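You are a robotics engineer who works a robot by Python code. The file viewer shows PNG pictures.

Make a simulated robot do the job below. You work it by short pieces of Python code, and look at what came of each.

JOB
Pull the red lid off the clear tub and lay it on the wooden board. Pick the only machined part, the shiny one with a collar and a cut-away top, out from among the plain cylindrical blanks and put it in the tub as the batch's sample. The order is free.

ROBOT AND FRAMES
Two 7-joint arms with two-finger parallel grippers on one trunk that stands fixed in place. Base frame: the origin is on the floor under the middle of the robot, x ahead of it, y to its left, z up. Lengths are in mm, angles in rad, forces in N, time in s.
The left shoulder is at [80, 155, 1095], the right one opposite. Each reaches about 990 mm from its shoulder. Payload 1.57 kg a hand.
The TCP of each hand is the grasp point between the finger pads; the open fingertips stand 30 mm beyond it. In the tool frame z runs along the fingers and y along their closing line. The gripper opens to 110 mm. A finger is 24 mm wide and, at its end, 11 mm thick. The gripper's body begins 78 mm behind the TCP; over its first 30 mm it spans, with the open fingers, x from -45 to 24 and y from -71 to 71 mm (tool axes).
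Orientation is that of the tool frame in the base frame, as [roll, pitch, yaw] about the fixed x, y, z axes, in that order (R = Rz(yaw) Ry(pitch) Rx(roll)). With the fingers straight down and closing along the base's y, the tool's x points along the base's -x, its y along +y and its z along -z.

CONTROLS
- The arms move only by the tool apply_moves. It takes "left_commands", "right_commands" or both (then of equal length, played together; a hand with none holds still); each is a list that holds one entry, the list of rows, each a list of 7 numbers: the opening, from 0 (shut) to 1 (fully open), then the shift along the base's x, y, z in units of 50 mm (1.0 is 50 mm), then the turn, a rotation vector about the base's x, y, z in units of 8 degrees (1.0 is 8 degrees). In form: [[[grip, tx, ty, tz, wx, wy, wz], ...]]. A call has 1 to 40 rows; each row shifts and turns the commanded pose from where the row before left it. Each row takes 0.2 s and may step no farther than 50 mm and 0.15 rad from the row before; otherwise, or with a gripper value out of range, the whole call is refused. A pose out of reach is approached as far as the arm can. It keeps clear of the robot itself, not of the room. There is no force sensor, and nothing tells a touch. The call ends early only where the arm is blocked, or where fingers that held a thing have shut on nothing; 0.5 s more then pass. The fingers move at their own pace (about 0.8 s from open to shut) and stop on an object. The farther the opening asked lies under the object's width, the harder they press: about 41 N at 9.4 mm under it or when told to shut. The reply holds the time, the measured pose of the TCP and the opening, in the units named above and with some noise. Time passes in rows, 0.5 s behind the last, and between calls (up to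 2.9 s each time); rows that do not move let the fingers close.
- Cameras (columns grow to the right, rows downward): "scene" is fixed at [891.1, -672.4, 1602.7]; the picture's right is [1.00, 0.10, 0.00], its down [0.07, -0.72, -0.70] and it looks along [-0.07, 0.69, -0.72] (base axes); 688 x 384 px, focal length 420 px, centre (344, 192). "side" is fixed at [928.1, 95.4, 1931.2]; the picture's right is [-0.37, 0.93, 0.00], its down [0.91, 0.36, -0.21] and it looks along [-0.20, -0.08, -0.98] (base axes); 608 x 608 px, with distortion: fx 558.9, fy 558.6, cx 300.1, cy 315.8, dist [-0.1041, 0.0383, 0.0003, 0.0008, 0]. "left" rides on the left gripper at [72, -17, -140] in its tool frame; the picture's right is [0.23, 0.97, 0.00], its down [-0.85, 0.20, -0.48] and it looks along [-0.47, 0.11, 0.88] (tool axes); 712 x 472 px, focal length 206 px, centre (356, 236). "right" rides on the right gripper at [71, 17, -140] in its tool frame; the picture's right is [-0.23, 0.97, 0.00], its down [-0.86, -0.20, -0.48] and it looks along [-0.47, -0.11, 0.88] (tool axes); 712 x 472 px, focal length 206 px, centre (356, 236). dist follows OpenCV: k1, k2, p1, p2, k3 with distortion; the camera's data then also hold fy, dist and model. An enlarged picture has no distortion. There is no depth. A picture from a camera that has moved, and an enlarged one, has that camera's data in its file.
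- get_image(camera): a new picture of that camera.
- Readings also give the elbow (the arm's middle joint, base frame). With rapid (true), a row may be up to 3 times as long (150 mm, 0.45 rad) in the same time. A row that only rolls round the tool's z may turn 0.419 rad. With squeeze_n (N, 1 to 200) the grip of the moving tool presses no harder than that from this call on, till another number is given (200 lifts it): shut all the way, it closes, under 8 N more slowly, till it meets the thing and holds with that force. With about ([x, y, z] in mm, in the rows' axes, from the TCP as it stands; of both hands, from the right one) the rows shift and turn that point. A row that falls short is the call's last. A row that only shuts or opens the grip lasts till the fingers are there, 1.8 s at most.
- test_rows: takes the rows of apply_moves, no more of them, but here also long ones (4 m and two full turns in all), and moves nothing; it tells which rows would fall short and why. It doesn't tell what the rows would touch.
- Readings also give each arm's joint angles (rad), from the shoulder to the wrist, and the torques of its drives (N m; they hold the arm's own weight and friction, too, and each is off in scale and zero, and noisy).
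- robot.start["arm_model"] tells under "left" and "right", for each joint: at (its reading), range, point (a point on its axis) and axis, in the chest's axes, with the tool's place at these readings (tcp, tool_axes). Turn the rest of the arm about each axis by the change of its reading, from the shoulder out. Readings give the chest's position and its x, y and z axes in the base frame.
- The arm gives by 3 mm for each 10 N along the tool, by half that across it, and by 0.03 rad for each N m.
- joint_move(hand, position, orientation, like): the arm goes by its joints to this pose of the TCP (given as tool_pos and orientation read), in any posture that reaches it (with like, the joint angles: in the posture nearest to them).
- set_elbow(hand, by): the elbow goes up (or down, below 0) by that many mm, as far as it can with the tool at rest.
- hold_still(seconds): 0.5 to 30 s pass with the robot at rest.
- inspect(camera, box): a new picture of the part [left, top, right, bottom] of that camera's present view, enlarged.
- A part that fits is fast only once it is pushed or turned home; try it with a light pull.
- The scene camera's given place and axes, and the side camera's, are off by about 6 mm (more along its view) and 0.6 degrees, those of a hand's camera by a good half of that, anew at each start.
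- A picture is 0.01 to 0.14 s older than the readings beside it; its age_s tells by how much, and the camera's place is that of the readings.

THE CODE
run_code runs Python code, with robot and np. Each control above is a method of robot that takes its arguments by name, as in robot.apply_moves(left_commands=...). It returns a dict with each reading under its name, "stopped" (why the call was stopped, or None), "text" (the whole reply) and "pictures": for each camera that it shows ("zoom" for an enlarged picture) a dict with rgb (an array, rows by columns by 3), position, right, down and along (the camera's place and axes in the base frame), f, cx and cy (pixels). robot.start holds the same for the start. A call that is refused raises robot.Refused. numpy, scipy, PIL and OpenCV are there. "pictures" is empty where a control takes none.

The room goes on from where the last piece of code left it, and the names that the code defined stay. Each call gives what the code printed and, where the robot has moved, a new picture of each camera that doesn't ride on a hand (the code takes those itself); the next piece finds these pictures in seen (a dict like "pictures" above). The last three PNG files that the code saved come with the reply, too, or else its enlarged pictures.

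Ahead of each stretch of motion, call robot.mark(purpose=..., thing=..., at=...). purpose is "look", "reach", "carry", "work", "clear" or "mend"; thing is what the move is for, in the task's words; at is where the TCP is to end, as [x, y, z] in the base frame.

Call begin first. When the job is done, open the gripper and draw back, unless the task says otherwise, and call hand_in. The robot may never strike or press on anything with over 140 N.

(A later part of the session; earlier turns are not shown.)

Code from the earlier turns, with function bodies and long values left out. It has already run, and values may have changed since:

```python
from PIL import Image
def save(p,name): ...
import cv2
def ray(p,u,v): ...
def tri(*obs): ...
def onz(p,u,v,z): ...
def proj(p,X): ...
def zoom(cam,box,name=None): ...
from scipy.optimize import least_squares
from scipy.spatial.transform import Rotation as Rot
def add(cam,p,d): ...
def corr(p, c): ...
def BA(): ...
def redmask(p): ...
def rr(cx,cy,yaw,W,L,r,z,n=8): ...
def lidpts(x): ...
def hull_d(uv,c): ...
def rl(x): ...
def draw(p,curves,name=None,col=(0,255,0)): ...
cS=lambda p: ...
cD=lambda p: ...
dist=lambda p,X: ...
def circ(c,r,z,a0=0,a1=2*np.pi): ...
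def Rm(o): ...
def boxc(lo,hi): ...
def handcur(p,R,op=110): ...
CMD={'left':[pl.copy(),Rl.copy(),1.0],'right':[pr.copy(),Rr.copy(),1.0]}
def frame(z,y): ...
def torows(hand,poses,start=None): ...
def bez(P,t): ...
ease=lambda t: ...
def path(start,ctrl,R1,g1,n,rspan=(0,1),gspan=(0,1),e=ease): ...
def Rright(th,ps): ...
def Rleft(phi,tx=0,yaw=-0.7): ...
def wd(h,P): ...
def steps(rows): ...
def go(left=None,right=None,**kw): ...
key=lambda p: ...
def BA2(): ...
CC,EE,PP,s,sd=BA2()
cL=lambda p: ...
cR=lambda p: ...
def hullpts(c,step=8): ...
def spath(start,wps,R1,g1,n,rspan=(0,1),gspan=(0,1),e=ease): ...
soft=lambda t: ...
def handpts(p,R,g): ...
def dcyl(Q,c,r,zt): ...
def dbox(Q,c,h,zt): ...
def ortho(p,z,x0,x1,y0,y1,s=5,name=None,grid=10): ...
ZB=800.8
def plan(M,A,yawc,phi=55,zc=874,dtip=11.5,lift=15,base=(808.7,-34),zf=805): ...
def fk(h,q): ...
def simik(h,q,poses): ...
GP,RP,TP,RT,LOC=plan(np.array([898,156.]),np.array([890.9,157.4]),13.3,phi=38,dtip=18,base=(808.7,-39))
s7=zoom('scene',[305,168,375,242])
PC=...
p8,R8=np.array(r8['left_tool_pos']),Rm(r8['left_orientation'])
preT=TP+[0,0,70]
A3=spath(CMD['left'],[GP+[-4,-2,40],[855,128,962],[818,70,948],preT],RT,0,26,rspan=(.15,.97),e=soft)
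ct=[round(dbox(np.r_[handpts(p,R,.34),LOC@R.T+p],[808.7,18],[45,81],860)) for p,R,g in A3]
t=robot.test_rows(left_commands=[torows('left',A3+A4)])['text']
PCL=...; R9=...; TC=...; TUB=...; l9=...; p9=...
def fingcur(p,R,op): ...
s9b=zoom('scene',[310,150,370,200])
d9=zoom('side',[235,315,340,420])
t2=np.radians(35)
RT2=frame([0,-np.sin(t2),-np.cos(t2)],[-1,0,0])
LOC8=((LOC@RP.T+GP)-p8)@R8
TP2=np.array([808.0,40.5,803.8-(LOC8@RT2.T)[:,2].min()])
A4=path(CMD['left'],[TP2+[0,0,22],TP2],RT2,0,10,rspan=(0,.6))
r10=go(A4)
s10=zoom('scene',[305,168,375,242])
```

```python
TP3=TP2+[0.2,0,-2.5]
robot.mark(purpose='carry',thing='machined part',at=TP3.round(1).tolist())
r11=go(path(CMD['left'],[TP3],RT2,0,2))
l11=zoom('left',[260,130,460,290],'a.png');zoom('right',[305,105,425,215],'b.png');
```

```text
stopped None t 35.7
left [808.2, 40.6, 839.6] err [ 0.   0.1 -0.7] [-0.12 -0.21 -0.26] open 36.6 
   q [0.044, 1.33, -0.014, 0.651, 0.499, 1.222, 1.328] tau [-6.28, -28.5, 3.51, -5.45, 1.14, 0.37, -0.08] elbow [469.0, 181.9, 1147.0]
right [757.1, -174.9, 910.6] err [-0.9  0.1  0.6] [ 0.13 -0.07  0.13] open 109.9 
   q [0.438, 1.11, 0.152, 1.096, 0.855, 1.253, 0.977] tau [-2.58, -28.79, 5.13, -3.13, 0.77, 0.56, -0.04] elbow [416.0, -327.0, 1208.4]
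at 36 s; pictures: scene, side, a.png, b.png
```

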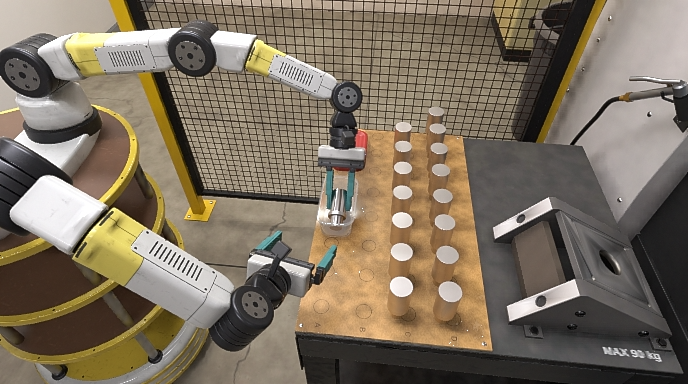

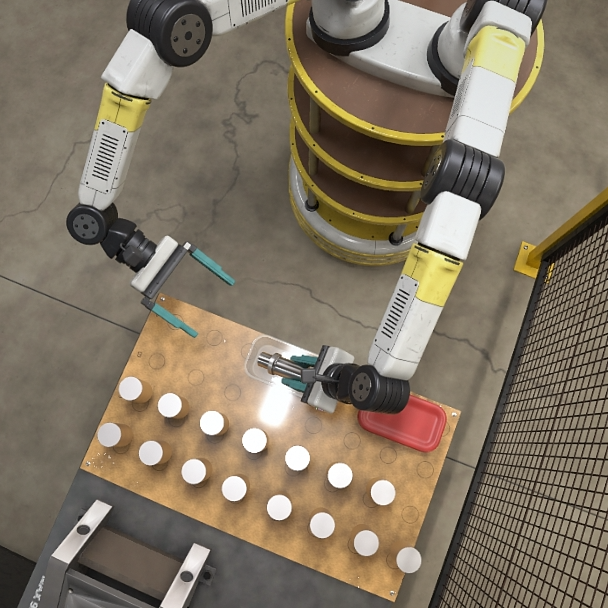

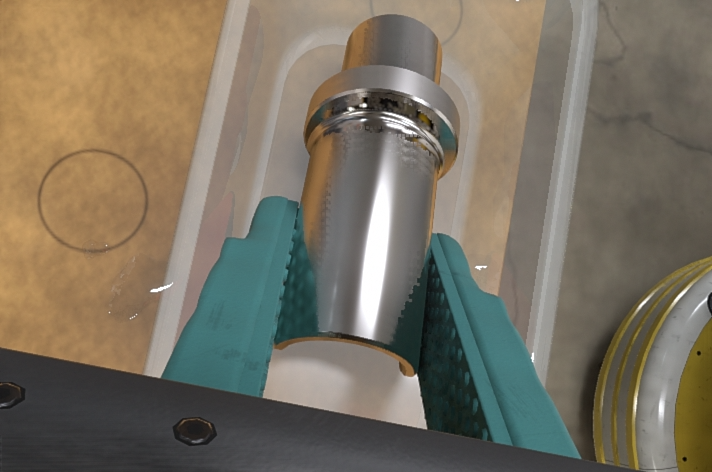

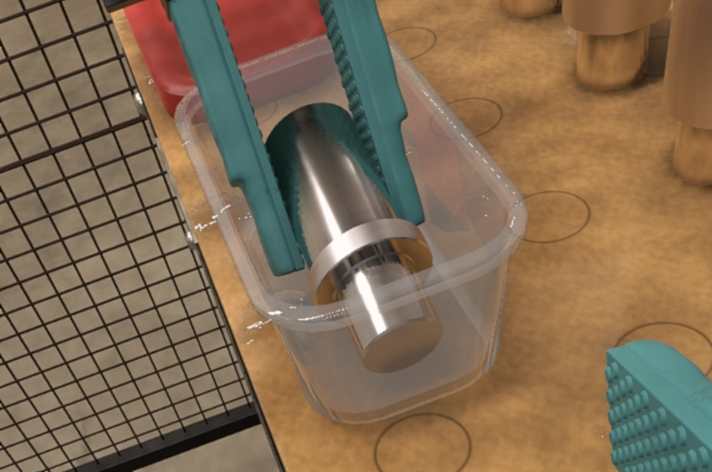

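```python
p11,R11=np.array(r11['left_tool_pos']),Rm(r11['left_orientation'])
W=[c@R11.T+p11 for c in PCL]
TB=[rr(*TUB,90,162,27,859),rr(*TUB,66,138,16,801),circ(PP['A3'],16.7,ZB)]
r11z=zoom('right',[325,130,415,222]);draw(cR(r11z),W[:3]+TB,'a.png')
s11=zoom('scene',[312,190,368,252]);draw(cS(s11),W[:3]+TB,'b.png')
d11=zoom('side',[240,325,320,405]);draw(cD(d11),W[:3]+TB,'c.png')
print([w[:,2].min().round(1) for w in W])
```

```text
[np.float64(800.8), np.float64(801.5), np.float64(803.7), np.float64(836.4), np.float64(818.1)]
at 36 s; pictures: a.png, b.png, c.png
```

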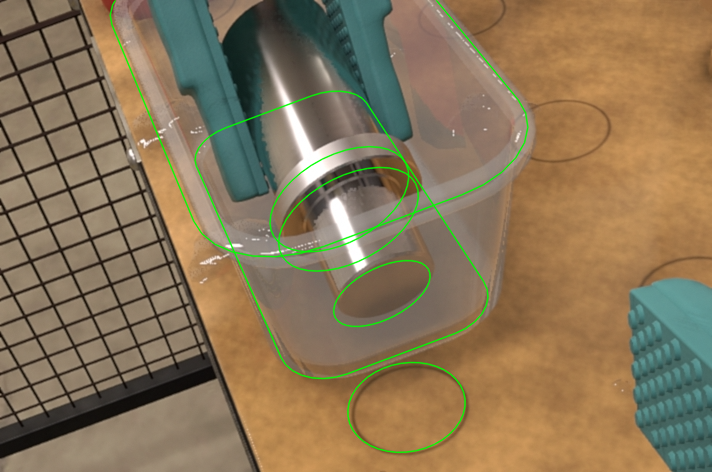

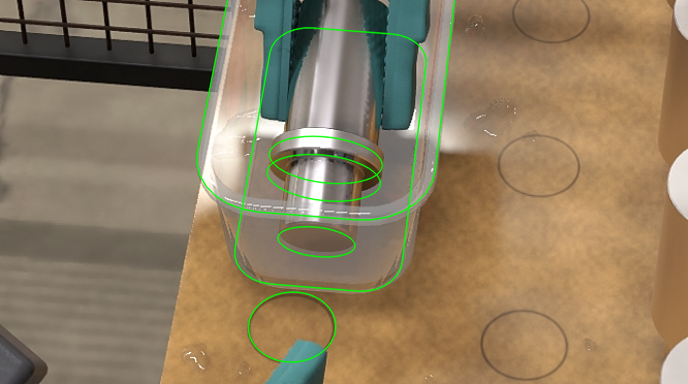

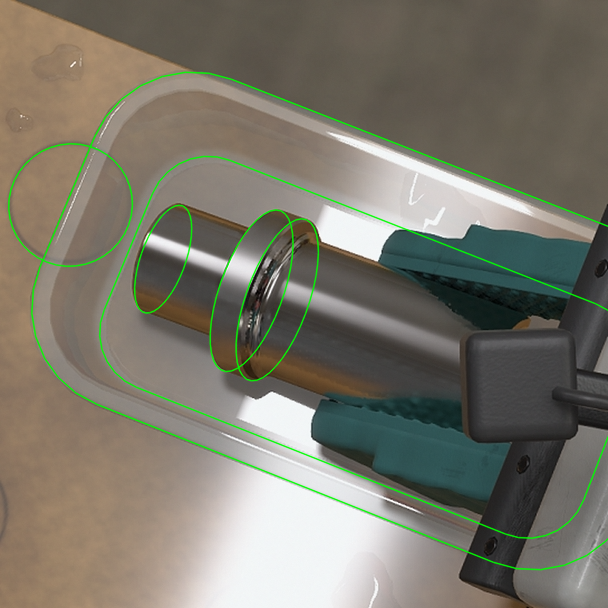

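```python
END=np.array([765,125,1000.])
robot.mark(purpose='clear',thing='machined part',at=END.tolist())
r12=go([[TP3,RT2,0.40]])
zoom('left',[260,130,460,290],'a.png');zoom('right',[305,105,425,215],'b.png');draw(cD(zoom('side',[240,325,320,405])),TB,'c.png');
```

```text
stopped None t 36.4
left [808.4, 40.6, 839.7] err [ 0.2  0.1 -0.6] [-0.01 -0.17 -0.35] open 42.7 
   q [0.044, 1.333, -0.014, 0.644, 0.497, 1.227, 1.332] tau [-5.97, -28.31, 3.19, -5.09, 0.9, 0.3, -0.09] elbow [469.9, 182.1, 1145.4]
right [757.1, -174.9, 910.6] err [-0.9  0.1  0.6] [ 0.13 -0.07  0.13] open 109.9 
   q [0.438, 1.11, 0.152, 1.094, 0.855, 1.253, 0.977] tau [-2.48, -28.2, 5.4, -2.9, 0.79, 0.54, 0.02] elbow [416.0, -327.0, 1208.4]
at 37 s; pictures: scene, side, a.png, b.png, c.png
```

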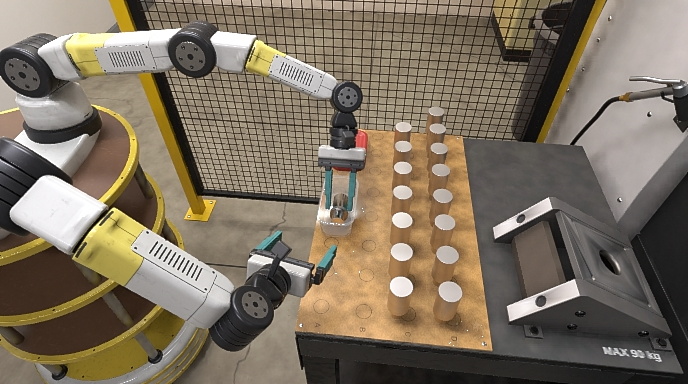

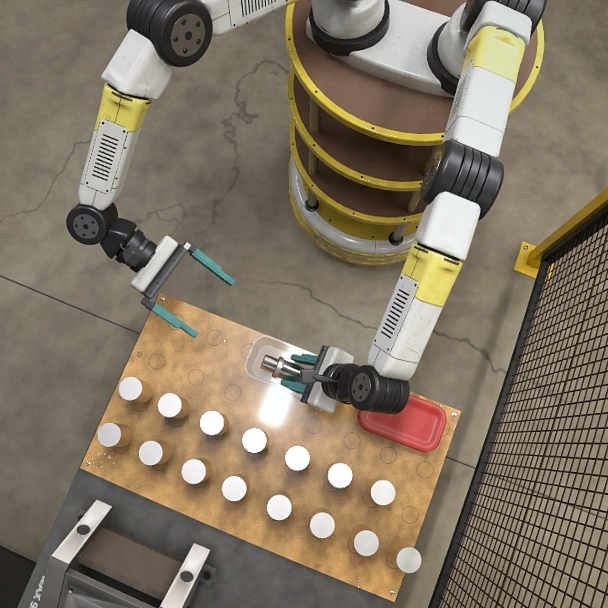

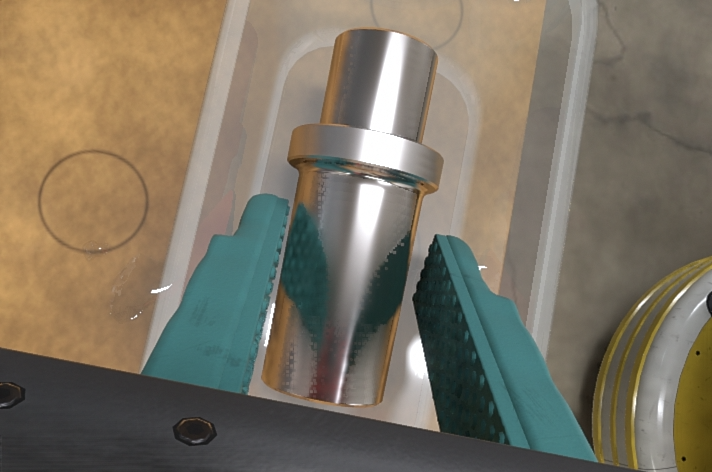

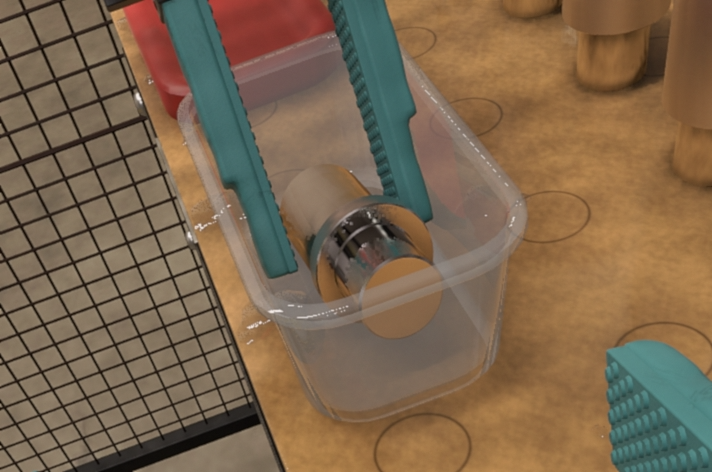

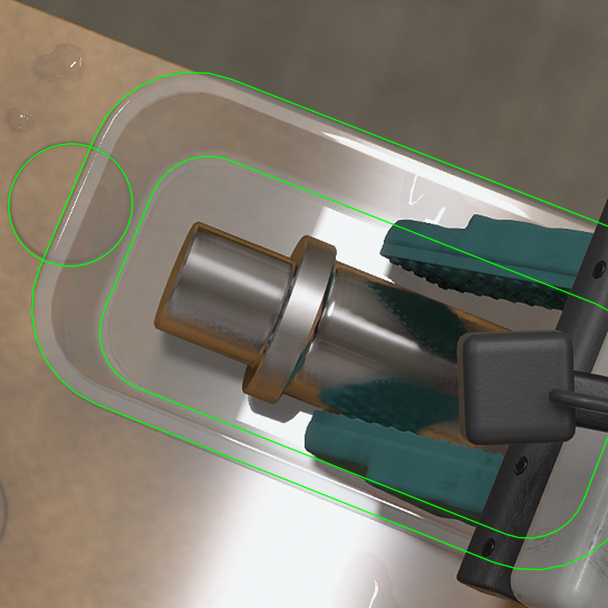

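```python
RE=frame([0.15,-0.42,-0.9],[-0.95,0.3,0])
P=spath(CMD['left'],[TP3+[0,1,35],TP3+[-1,6,72],TP3+[-18,36,125],END],RE,1.0,15,rspan=(.5,1),gspan=(.53,.9),e=soft)
print([(p.round(1).tolist(),round(g,2)) for p,R,g in P],steps(torows('left',P)))
t=robot.test_rows(left_commands=[torows('left',P)])['text'];print(t)
if 'every row' in t:
    r13=go(P)
    draw(cS(zoom('scene',[290,110,420,260])),TB[:1],'a.png')
    df=zoom('side',[80,228,470,608]);draw(cD(df),TB[:1]+[circ(PP[k],22.5,902) for k in PP if k[0] in 'CD'],'b.png')
    zoom('right',[295,80,425,215],'c.png')
```

```text
[([808.2, 40.6, 843.9], 0.4), ([808.2, 40.7, 851.7], 0.4), ([808.1, 41.0, 863.0], 0.4), ([808.2, 41.6, 877.3], 0.4), ([808.3, 43.0, 893.7], 0.4), ([807.3, 46.3, 911.4], 0.4), ([804.2, 52.4, 929.2], 0.4), ([799.0, 61.3, 945.9], 0.41), ([792.6, 72.2, 960.6], 0.51), ([786.0, 84.2, 972.5], 0.62), ([779.7, 96.1, 981.9], 0.73), ([774.1, 107.0, 989.2], 0.84), ([769.6, 115.9, 994.6], 0.95), ([766.5, 122.1, 998.3], 1.0), ([765.0, 125.0, 1000.0], 1.0)] (np.float64(19.6), np.float64(0.066))
every row is in reach
stopped None t 40.0
left [764.6, 125.8, 998.3] err [-0.4  0.8 -1.7] [ 0.07 -0.35  0.11] open 47.8 
   q [0.054, 0.81, -0.047, 1.183, 0.372, 1.038, 1.047] tau [-6.8, -24.77, 3.42, -5.67, 0.93, -0.14, -0.03] elbow [393.5, 211.4, 1331.2]
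right [757.1, -174.8, 910.6] err [-0.9  0.2  0.6] [ 0.13 -0.07  0.13] open 109.9 
   q [0.438, 1.112, 0.152, 1.093, 0.853, 1.253, 0.977] tau [-2.59, -28.99, 5.15, -2.86, 0.79, 0.48, -0.02] elbow [417.7, -328.5, 1209.5]
at 41 s; pictures: scene, side, a.png, b.png, c.png
```

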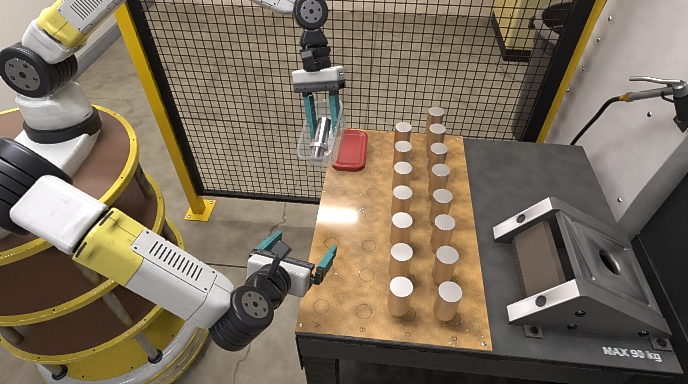

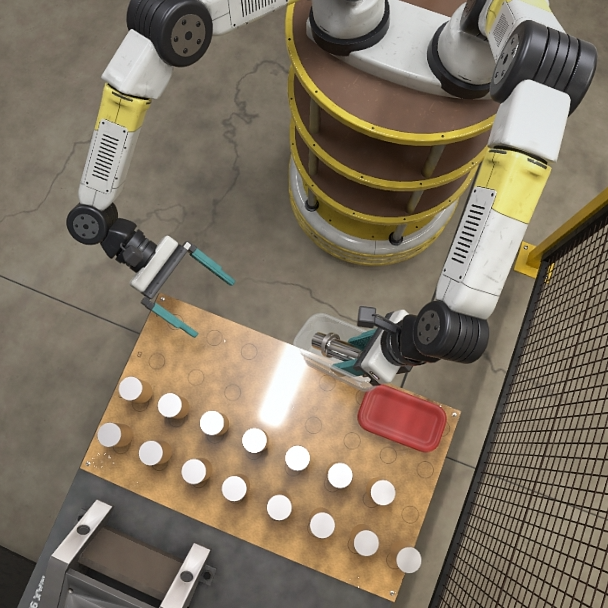

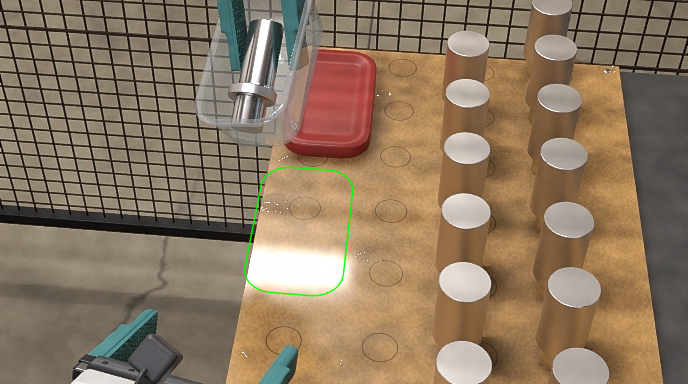

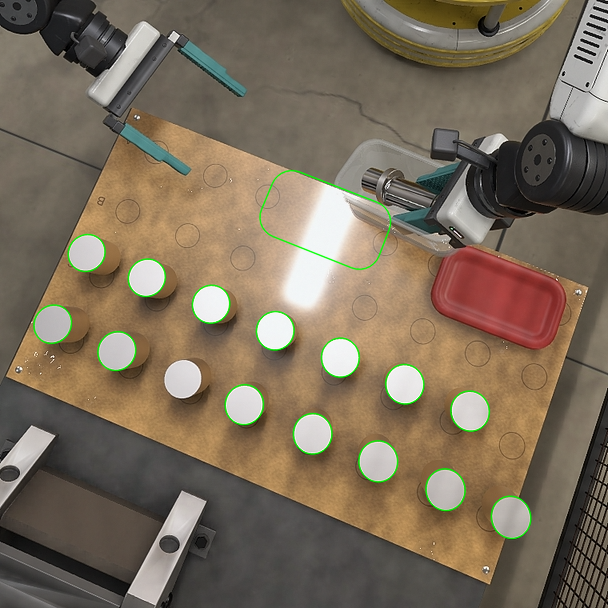

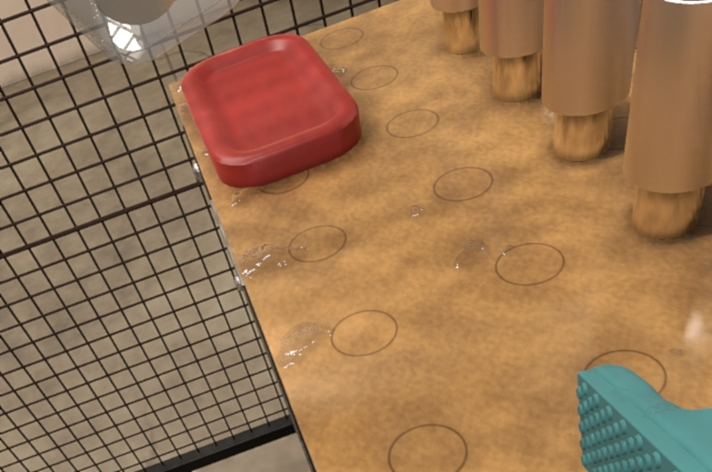

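```python
p12,R12=np.array(r12['left_tool_pos']),Rm(r12['left_orientation']);p13,R13=np.array(r13['left_tool_pos']),Rm(r13['left_orientation'])
print(r13['text'][:400])
TL=[(c-p12)@R12 for c in [rr(*TUB,90,162,27,859),rr(*TUB,80,152,22,859),rr(*TUB,66,138,16,801)]]
TW=[c@R13.T+p13 for c in TL]
l13=zoom('left',[230,80,510,310]);draw(cL(l13),TW,'a.png')
s13=zoom('scene',[280,95,360,178]);draw(cS(s13),TW,'b.png')
d13=zoom('side',[285,295,405,415]);r13z=zoom('right',[245,10,385,125])
Image.fromarray(np.hstack([cv2.resize(draw(cD(d13),TW),(472,472)),draw(cR(r13z),TW)])).save('c.png')
```

```text
time_s: 40.0
left_tool_pos: [764.6, 125.8, 998.3]
left_orientation: [-2.864, -0.373, -1.877]
left_opening: 47.8
left_joint angles: [0.054, 0.81, -0.047, 1.183, 0.372, 1.038, 1.047]
left_joint torques: [-6.8, -24.77, 3.42, -5.67, 0.93, -0.14, -0.03]
left_elbow: [393.5, 211.4, 1331.2]
right_tool_pos: [757.1, -174.8, 910.6]
right_orientation: [3.14, -1.102, 1.365]
right_opening: 109.9
right_joint ang
at 44 s; pictures: a.png, b.png, c.png
```

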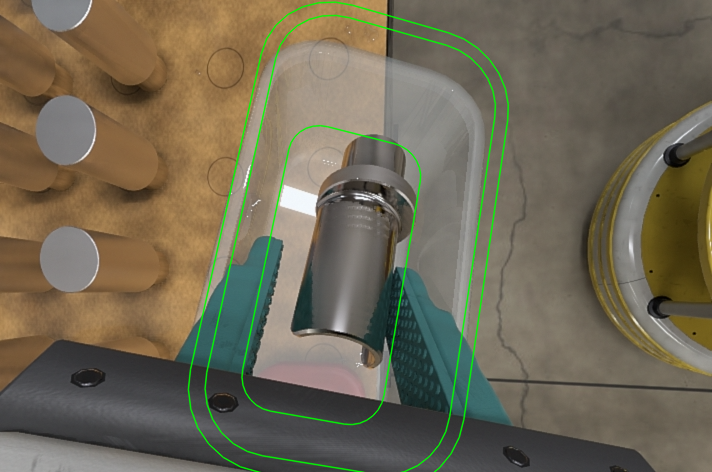

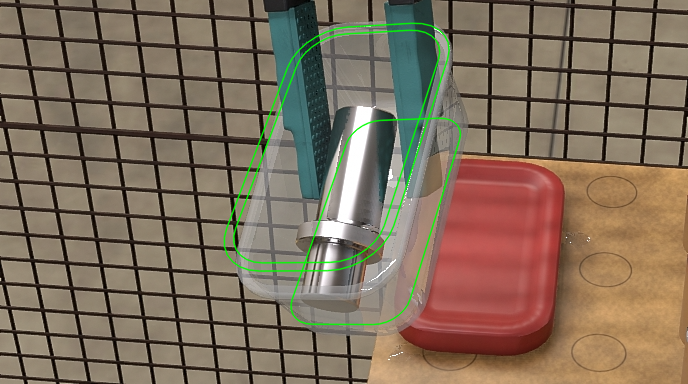

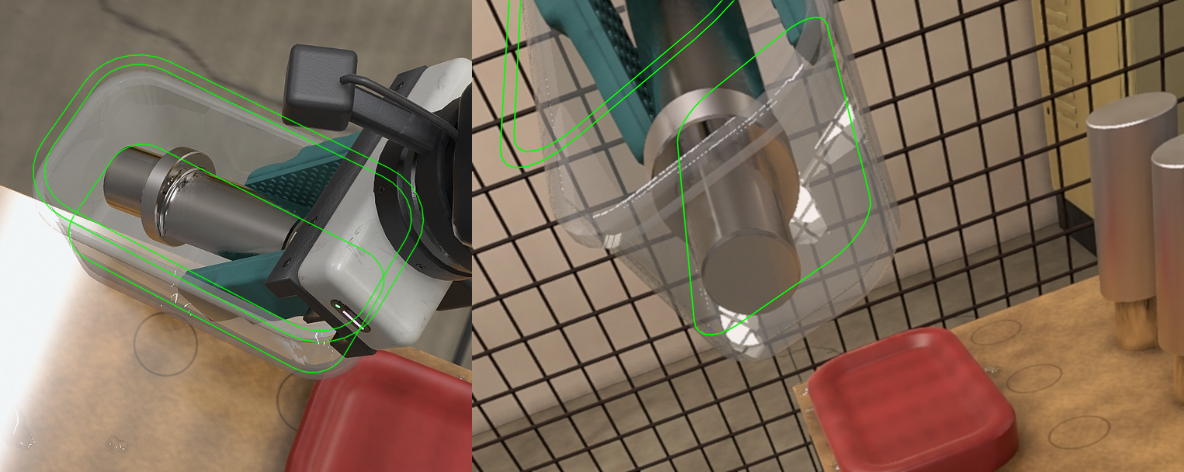

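```python
RIM=rr(0,0,0,90,162,27,56.5);RIMI=rr(0,0,0,80,152,22,58.2);BOT=rr(0,0,0,68,140,17,1.5)
def dpoly(uv,c):
    a=uv;b=np.roll(uv,-1,0);d=b-a;c=np.array(c,float)
    t=np.clip(((c[:,None]-a)*d).sum(2)/(d*d).sum(1),0,1);return np.linalg.norm(c[:,None]-(a+t[...,None]*d),axis=2).min(1)*np.sign(hull_d(uv,c))
def fittub(obs,p0,R0):
    def f(x):
        R=Rot.from_rotvec(x[3:]).as_matrix()@R0
        return np.concatenate([dpoly(proj(c,m@R.T+p0+x[:3]),u)*dist(c,p0)/c['f'] for c,m,u in obs])
    s=least_squares(f,np.zeros(6),x_scale=[1,1,1,.01,.01,.01],loss='soft_l1')
    return p0+s.x[:3],Rot.from_rotvec(s.x[3:]).as_matrix()@R0,np.sqrt(np.mean(s.fun**2))
T0=np.array([809,18.2,ZB])
obs=[(cL(l13),RIM,[(200,300),(225,190),(250,95),(270,60),(300,43),(330,41),(380,52),(440,70),(470,92),(484,125),(478,220),(470,340)]),
(cS(s13),RIM,[(238,255),(242,280),(270,297),(330,303),(365,301),(392,280),(420,190),(452,70),(440,35),(400,25),(350,26),(275,135),(255,195)]),
(cD(d13),RIM,np.array([(44,175),(50,148),(75,108),(100,78),(135,64),(170,73),(250,110),(300,135),(60,218)])*608/472),
(cR(r13z),RIM,np.array([(548,185),(555,215),(580,240),(610,243),(650,230),(750,165),(820,108),(845,70),(540,100)])-[472,0]),
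(cR(r13z),BOT,np.array([(900,225),(890,255),(800,335),(750,358),(715,345)])-[472,0])]
tp,tR,e=fittub(obs,(T0-p12)@R12@R13.T+p13,R13@R12.T)
tp_l,tR_l=R13.T@(tp-p13),R13.T@tR
print(e,tp,'slip',tp_l-(T0-p12)@R12,np.degrees(Rot.from_matrix(tR_l@R12).as_rotvec()))
RB=tR_l.T;TB0=T0+[1,0,0]-RB@tp_l
print(TB0,RB[:,2],RB[:,1])
P=path(CMD['left'],[TB0+[-5,10,110],TB0+[0,0,13]],RB,1.0,15,rspan=(0,.75),e=soft)
print([round(((BOT@tR_l.T+tp_l)@R.T+p)[:,2].min()) for p,R,g in P],wd('left',P))
t=robot.test_rows(left_commands=[torows('left',P)])['text'];print(t)
if 'every row' in t and e<2.5:
    robot.mark(purpose='mend',thing='clear tub',at=TB0.round(1).tolist())
    r14=go(P)
    p14,R14=np.array(r14['left_tool_pos']),Rm(r14['left_orientation'])
    TW=[(c@tR_l.T+tp_l)@R14.T+p14 for c in (RIM,BOT)]
    l14=zoom('left',[230,80,510,310]);draw(cL(l14),TW,'a.png')
    s14=zoom('scene',[305,163,375,242]);draw(cS(s14),TW,'b.png')
    r14z=zoom('right',[305,100,425,215]);draw(cR(r14z),TW,'c.png');d14=zoom('side',[235,315,340,420])
```

```text
2.1923851757243615 [774.89299375 116.52095386 953.19573333] slip [-7.11300576  0.57878989  1.15230842] [-2.87462011 -9.81310412 -1.47084962]
[807.46883612  42.66693807 841.0666542 ] [ 0.0454617  -0.70492092 -0.70782748] [-0.99830829 -0.00634969 -0.05779483]
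[926, 924, 921, 916, 910, 903, 894, 884, 873, 861, 849, 837, 826, 819, 815] [666, 670, 675, 681, 687, 693, 699, 704, 709, 713, 716, 718, 720, 721, 721]
every row is in reach
stopped None t 50.6
left [808.5, 42.2, 851.7] err [ 1.  -0.5 -2.4] [ 0.22 -0.18 -0.36] open 47.8 
   q [0.124, 1.302, 0.082, 0.738, 0.59, 1.183, 1.189] tau [-7.2, -29.17, 4.01, -5.45, 1.43, 0.74, -0.03] elbow [466.8, 208.2, 1152.7]
right [757.1, -174.9, 910.6] err [-0.9  0.1  0.6] [ 0.13 -0.07  0.13] open 109.9 
   q [0.438, 1.11, 0.152, 1.096, 0.855, 1.253, 0.977] tau [-2.75, -28.21, 5.09, -3.27, 0.79, 0.54, -0.03] elbow [415.5, -325.9, 1211.6]
at 52 s; pictures: scene, side, a.png, b.png, c.png
```

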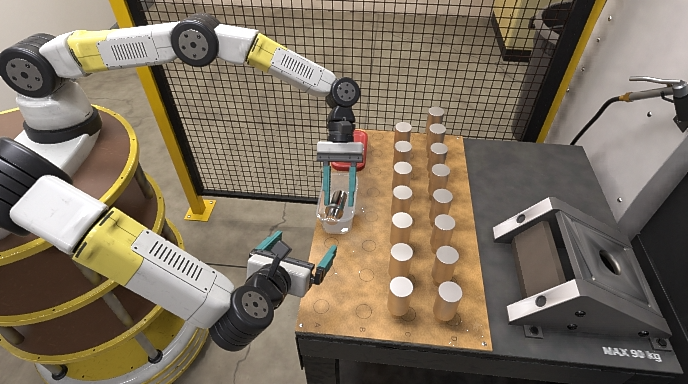

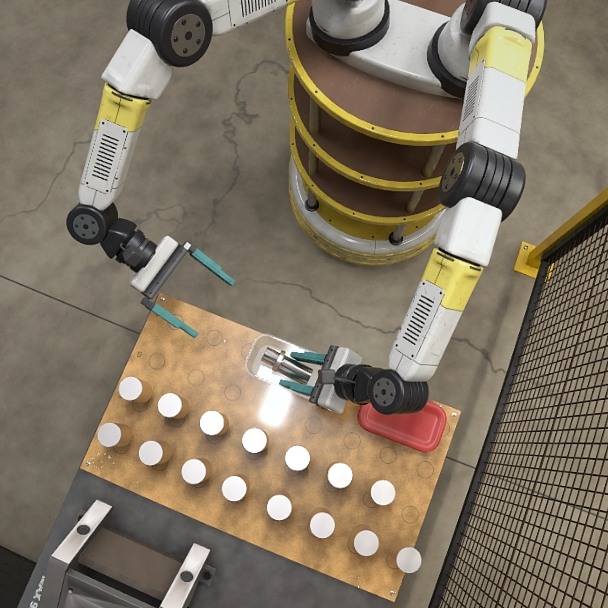

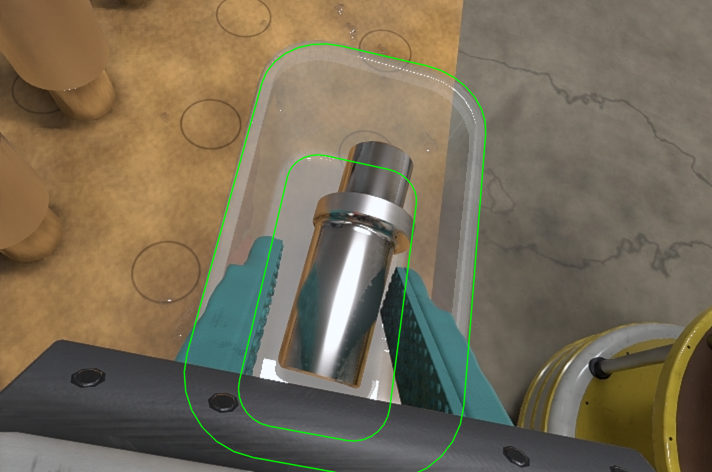

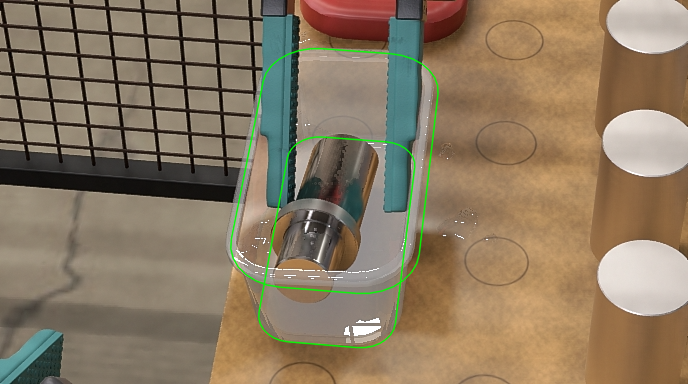

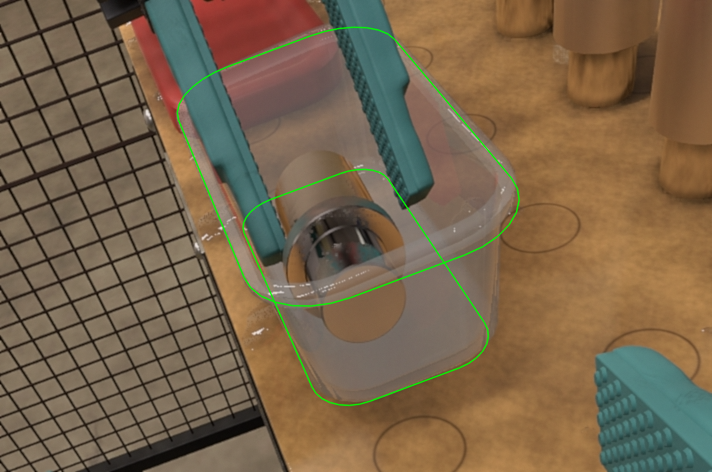

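```python
RB2=Rot.from_euler('x',1.0,degrees=True).as_matrix()@RB
TB1=CMD['left'][0]+[0.3,0,-11.0]
robot.mark(purpose='mend',thing='clear tub',at=TB1.round(1).tolist())
r15=go(path(CMD['left'],[TB1],RB2,1.0,5))
TB=[RIM+T0,BOT+T0]
l15=zoom('left',[230,80,510,310],'a.png')
s15=zoom('scene',[305,168,375,242]);Image.fromarray(np.vstack([draw(cS(s15),TB),draw(cS(s7),TB)])).save('b.png')
r15z=zoom('right',[325,130,415,222]);Image.fromarray(np.vstack([draw(cR(r15z),TB),draw(cR(r11z),TB)])).save('c.png')
```

```text
stopped None t 54.1
left [808.0, 44.3, 843.9] err [0.2 1.6 0.8] [ 0.39  0.3  -0.02] open 47.8 
   q [0.115, 1.318, 0.07, 0.719, 0.579, 1.185, 1.206] tau [-4.73, -23.68, 2.9, -3.34, -0.08, 0.11, -0.22] elbow [467.2, 204.4, 1146.3]
right [757.1, -174.9, 910.6] err [-0.9  0.1  0.6] [ 0.13 -0.07  0.13] open 109.9 
   q [0.438, 1.112, 0.152, 1.093, 0.853, 1.253, 0.977] tau [-2.71, -28.29, 5.18, -3.5, 0.78, 0.55, -0.05] elbow [417.0, -328.6, 1209.1]
at 55 s; pictures: scene, side, a.png, b.png, c.png
```

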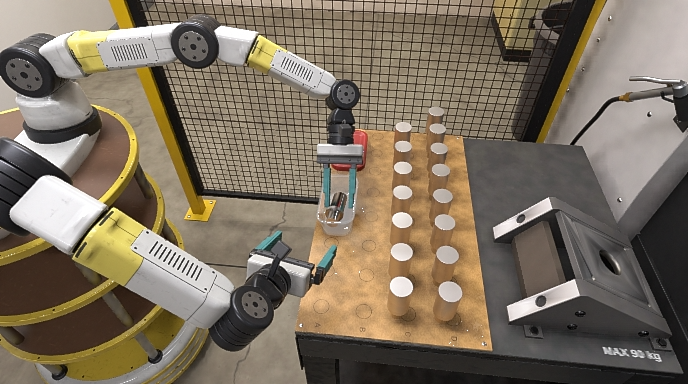

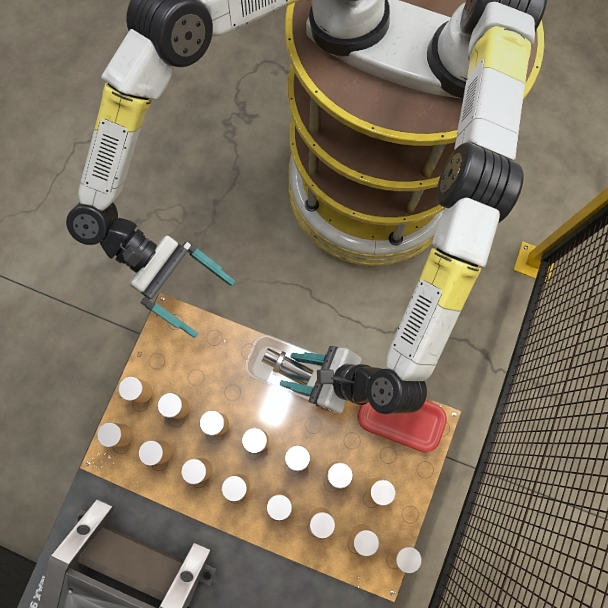

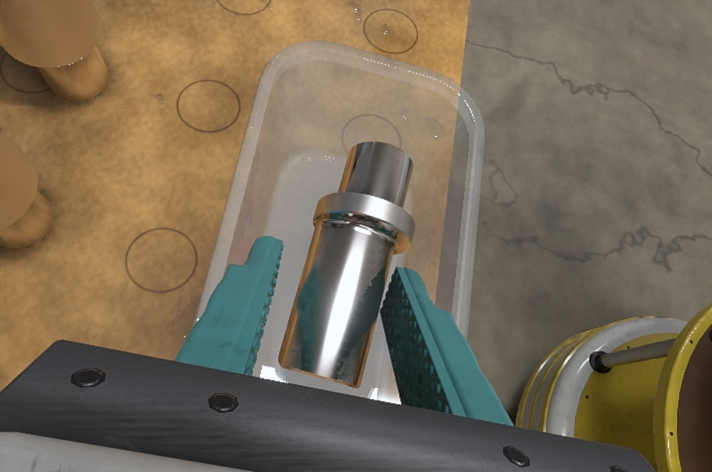

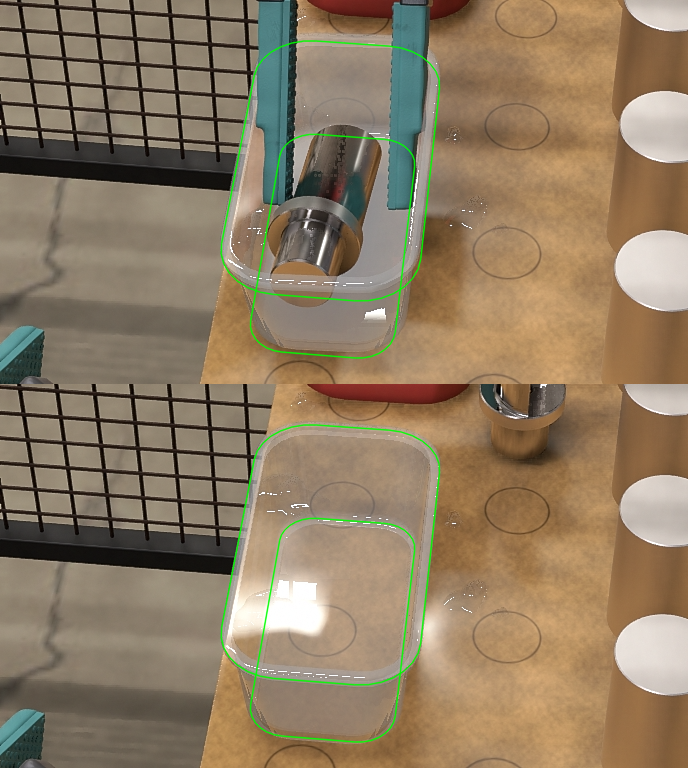

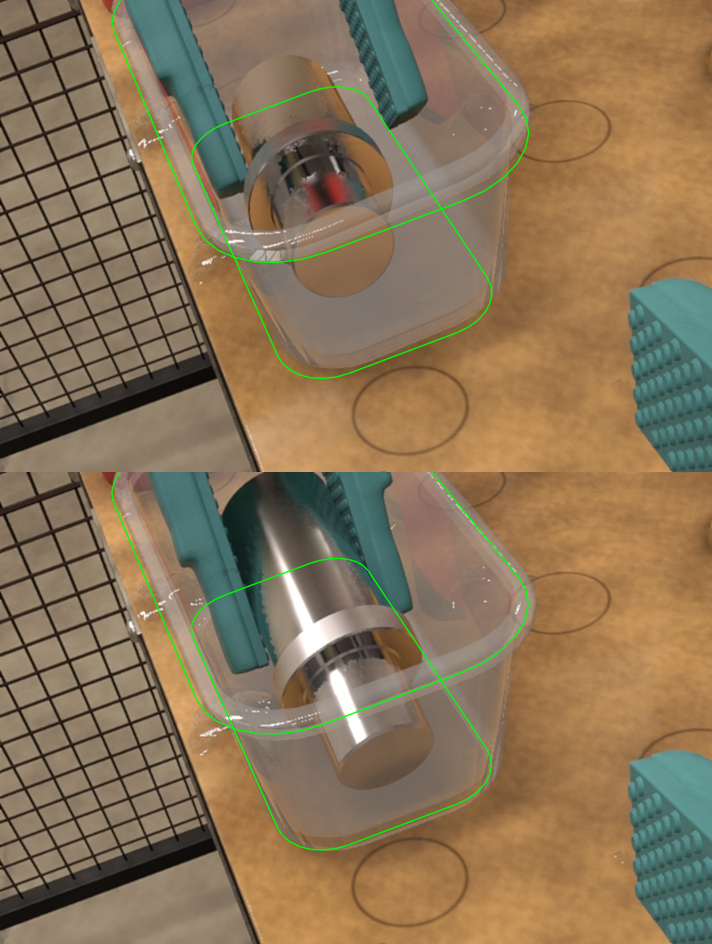

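```python
G2=40.5/110
r16=go([[TB1,RB2,G2]])
zoom('left',[260,130,460,290],'a.png')
draw(cS(zoom('scene',[305,168,375,242])),TB,'b.png')
draw(cR(zoom('right',[305,100,425,215])),TB,'c.png');
```

```text
stopped None t 58.4
left [808.3, 42.7, 842.8] err [ 0.5  0.  -0.3] [ 0.39  0.17 -0.24] open 40.7 
   q [0.117, 1.319, 0.072, 0.719, 0.578, 1.183, 1.199] tau [-4.48, -27.01, 3.41, -4.13, 0.6, 0.27, -0.2] elbow [467.8, 208.0, 1146.1]
right [757.2, -174.8, 910.5] err [-0.8  0.2  0.5] [ 0.13 -0.07  0.13] open 109.9 
   q [0.438, 1.112, 0.152, 1.094, 0.853, 1.253, 0.977] tau [-2.68, -29.12, 5.23, -2.86, 0.75, 0.54, -0.06] elbow [417.0, -328.6, 1209.1]
at 58 s; pictures: scene, side, a.png, b.png, c.png
```

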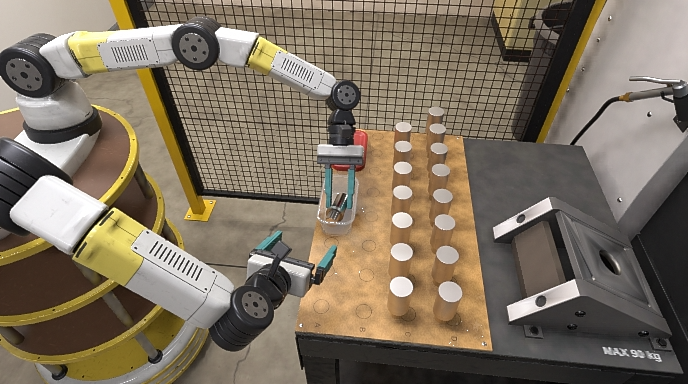

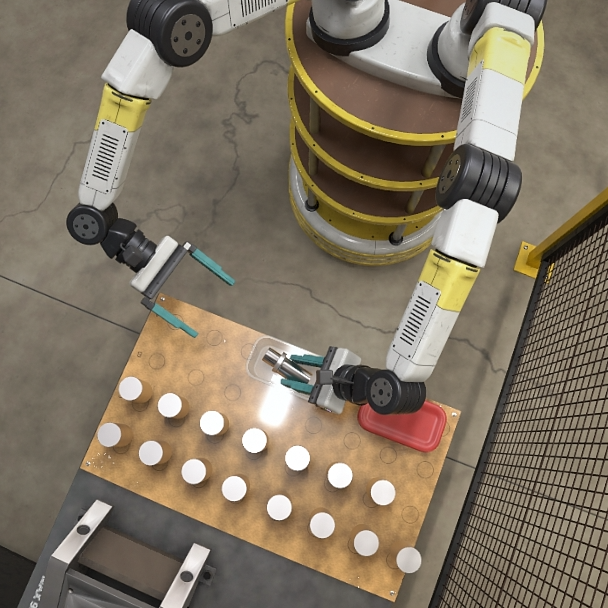

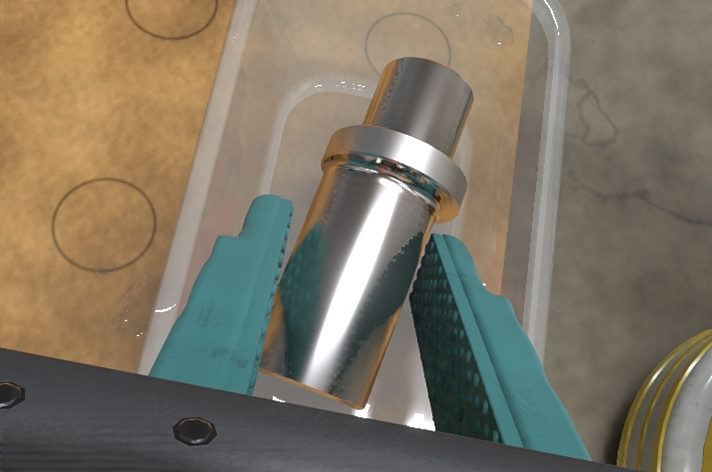

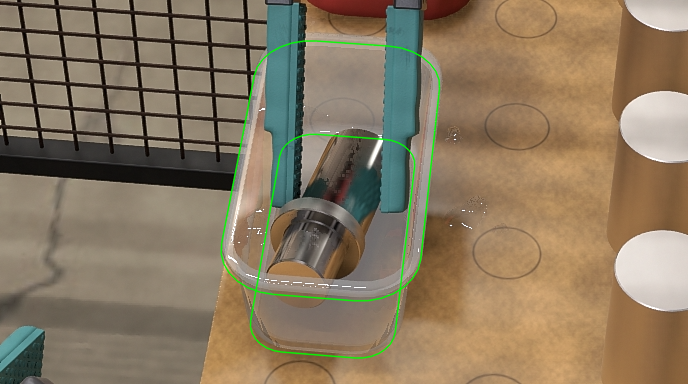

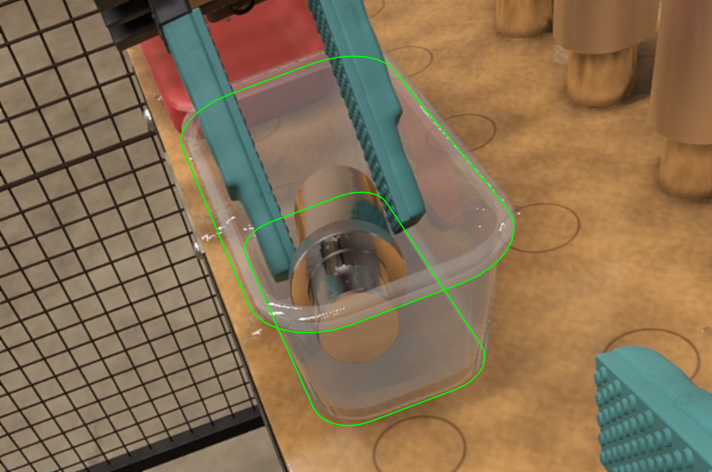

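```python
robot.mark(purpose='clear',thing='clear tub with the machined part',at=END.tolist())
r17=go(path(CMD['left'],[TB1+[0,2,22]],RB2,G2,4))
zoom('left',[260,130,460,290],'a.png')
draw(cS(zoom('scene',[305,168,375,242])),TB,'b.png')
draw(cR(zoom('right',[305,100,425,215])),TB,'c.png');
```

```text
stopped None t 59.5
left [809.1, 45.4, 863.8] err [ 1.3  0.7 -1.3] [ 0.38  0.01 -0.2 ] open 40.6 
   q [0.115, 1.283, 0.072, 0.742, 0.578, 1.192, 1.208] tau [-5.42, -28.74, 3.77, -4.85, 1.04, 0.5, -0.13] elbow [465.8, 209.8, 1164.6]
right [757.2, -174.9, 910.6] err [-0.8  0.1  0.6] [ 0.13 -0.07  0.13] open 109.9 
   q [0.438, 1.11, 0.152, 1.094, 0.853, 1.253, 0.977] tau [-2.58, -28.56, 5.21, -3.13, 0.8, 0.55, 0.0] elbow [415.4, -327.2, 1210.8]
at 60 s; pictures: scene, side, a.png, b.png, c.png
```

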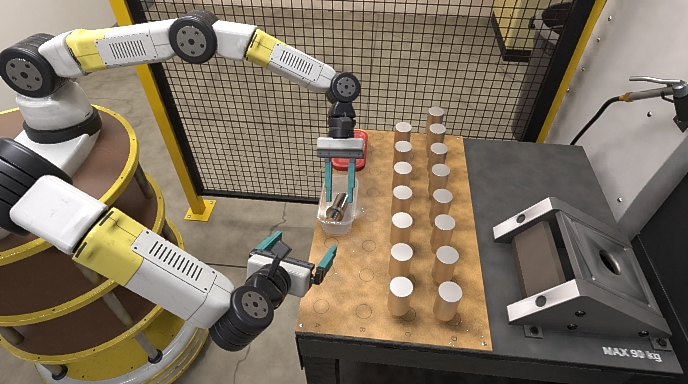

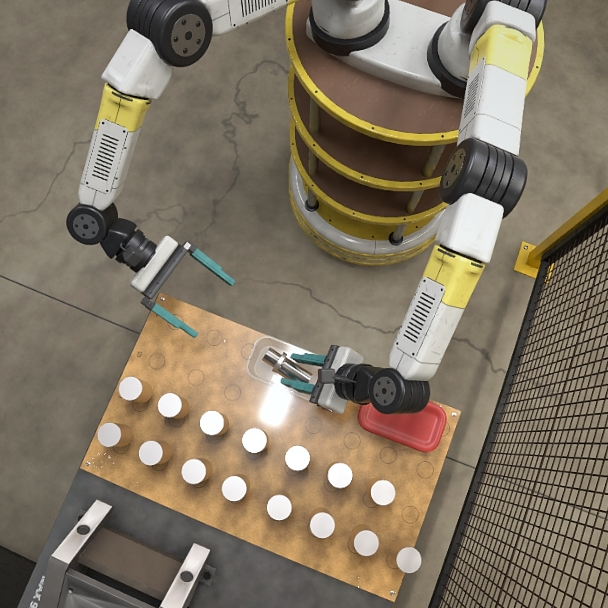

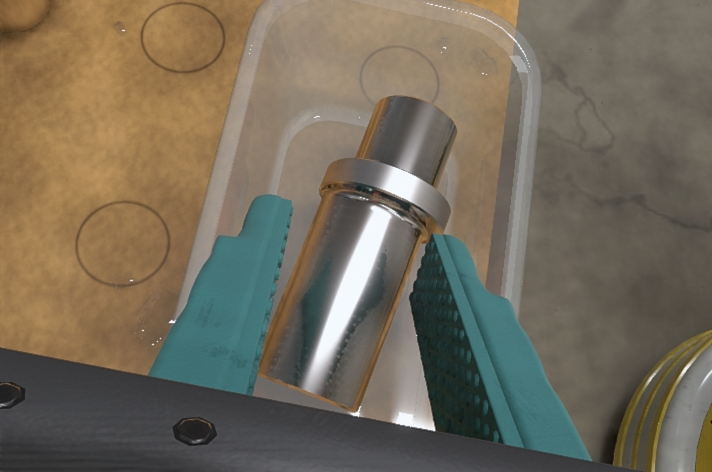

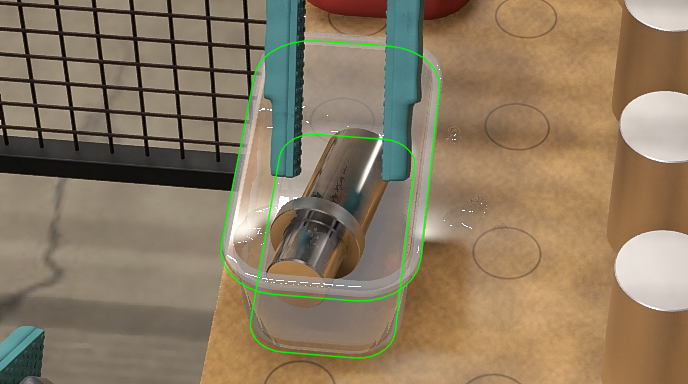

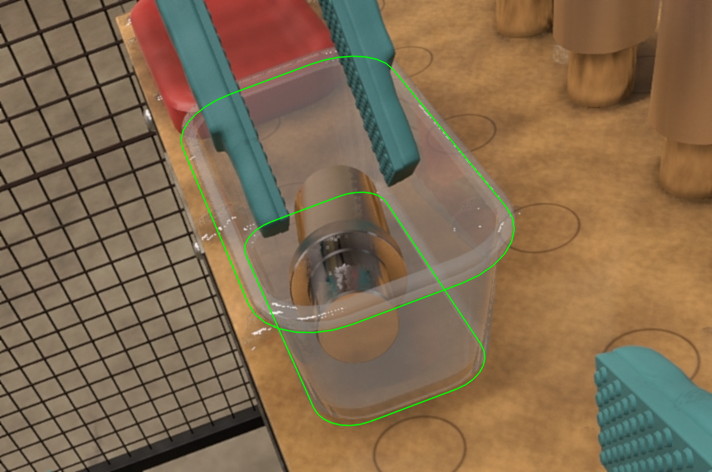

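```python
r18=go(path(CMD['left'],[TB1+[-1,3,60],TB1+[-3,10,92]],RB2,G2,5,e=lambda t:.7*t+.3*t*t))
r19=go(path(CMD['left'],[TB1+[-10,25,135],END],RE,1.0,7,gspan=(0,.1)))
TB=[RIM+T0,BOT+T0]
draw(cS(zoom('scene',[290,110,420,260])),TB[:1],'a.png')
df=zoom('side',[80,228,470,608]);draw(cD(df),TB[:1]+[circ(PP[k],22.5,902) for k in PP if k[0] in 'CD'],'b.png')
zoom('right',[295,80,425,215],'c.png');
```

```text
stopped None t 60.9
left [805.1, 52.7, 933.9] err [ 0.3  0.  -1.2] [ 0.38  0.01 -0.2 ] open 40.6 
   q [0.11, 1.162, 0.068, 0.785, 0.571, 1.25, 1.26] tau [-6.25, -27.0, 3.66, -5.16, 1.04, 0.43, -0.04] elbow [452.1, 211.0, 1211.2]
right [757.1, -174.8, 910.7] err [-0.9  0.2  0.7] [ 0.13 -0.07  0.13] open 109.9 
   q [0.438, 1.112, 0.152, 1.094, 0.853, 1.253, 0.977] tau [-2.68, -28.13, 5.25, -3.24, 0.8, 0.54, -0.02] elbow [415.4, -327.2, 1210.8]
stopped None t 62.8
left [765.0, 126.1, 1002.1] err [0.  1.1 2.1] [ 0.11 -0.03  0.09] open 109.7 
   q [0.054, 0.812, -0.045, 1.176, 0.367, 1.047, 1.052] tau [-5.64, -23.85, 3.12, -5.43, 0.57, 0.07, -0.03] elbow [387.8, 210.6, 1329.9]
right [757.2, -174.7, 910.4] err [-0.8  0.3  0.4] [ 0.13 -0.07  0.13] open 109.9 
   q [0.438, 1.112, 0.152, 1.093, 0.853, 1.253, 0.977] tau [-2.61, -29.06, 4.96, -2.85, 0.84, 0.46, -0.05] elbow [414.3, -326.4, 1211.5]
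at 63 s; pictures: scene, side, a.png, b.png, c.png
```

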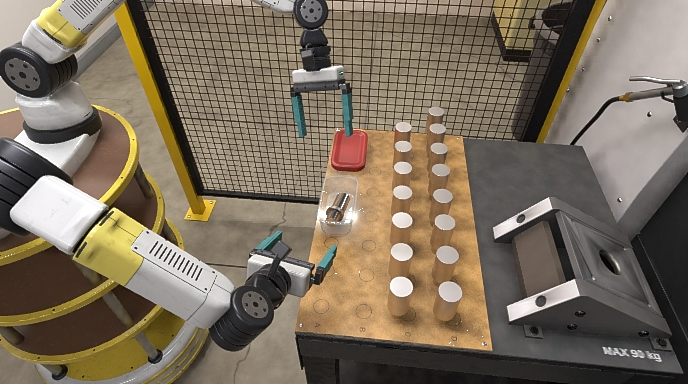

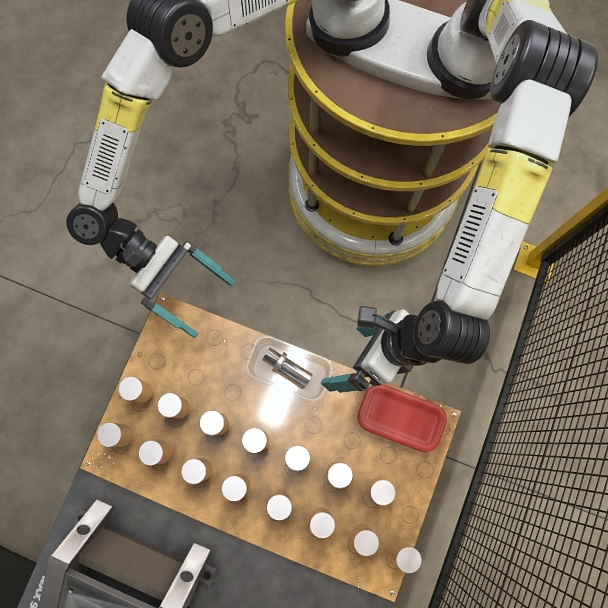

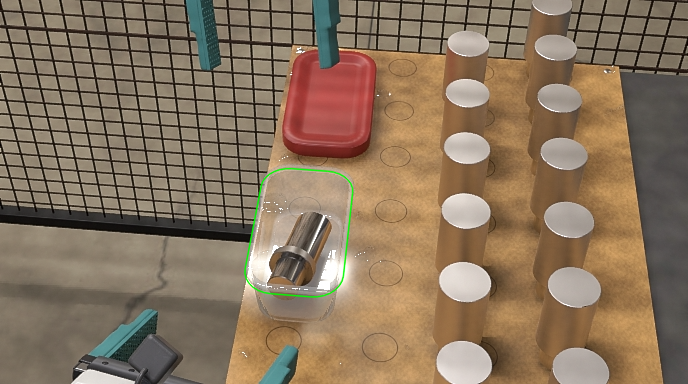

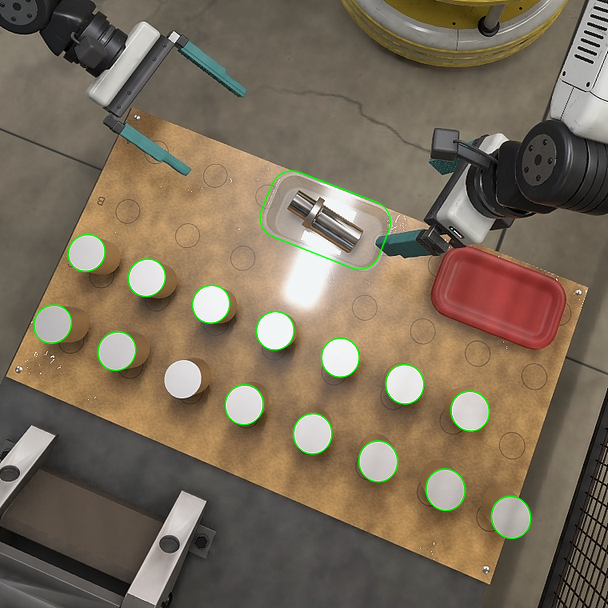

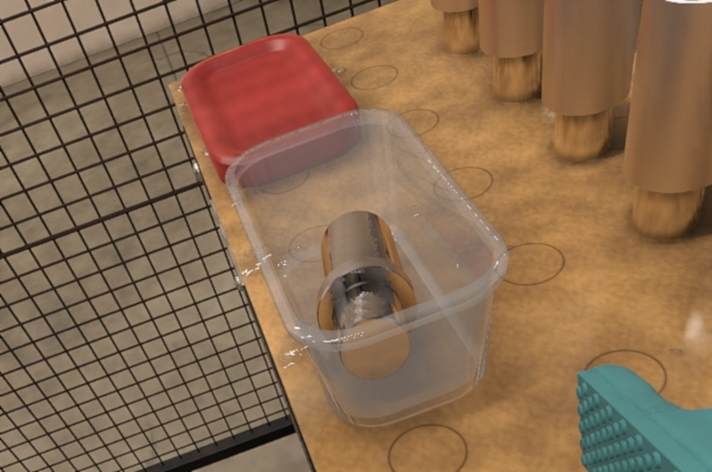

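Request:
hand_in()

```text
Handed in.
```

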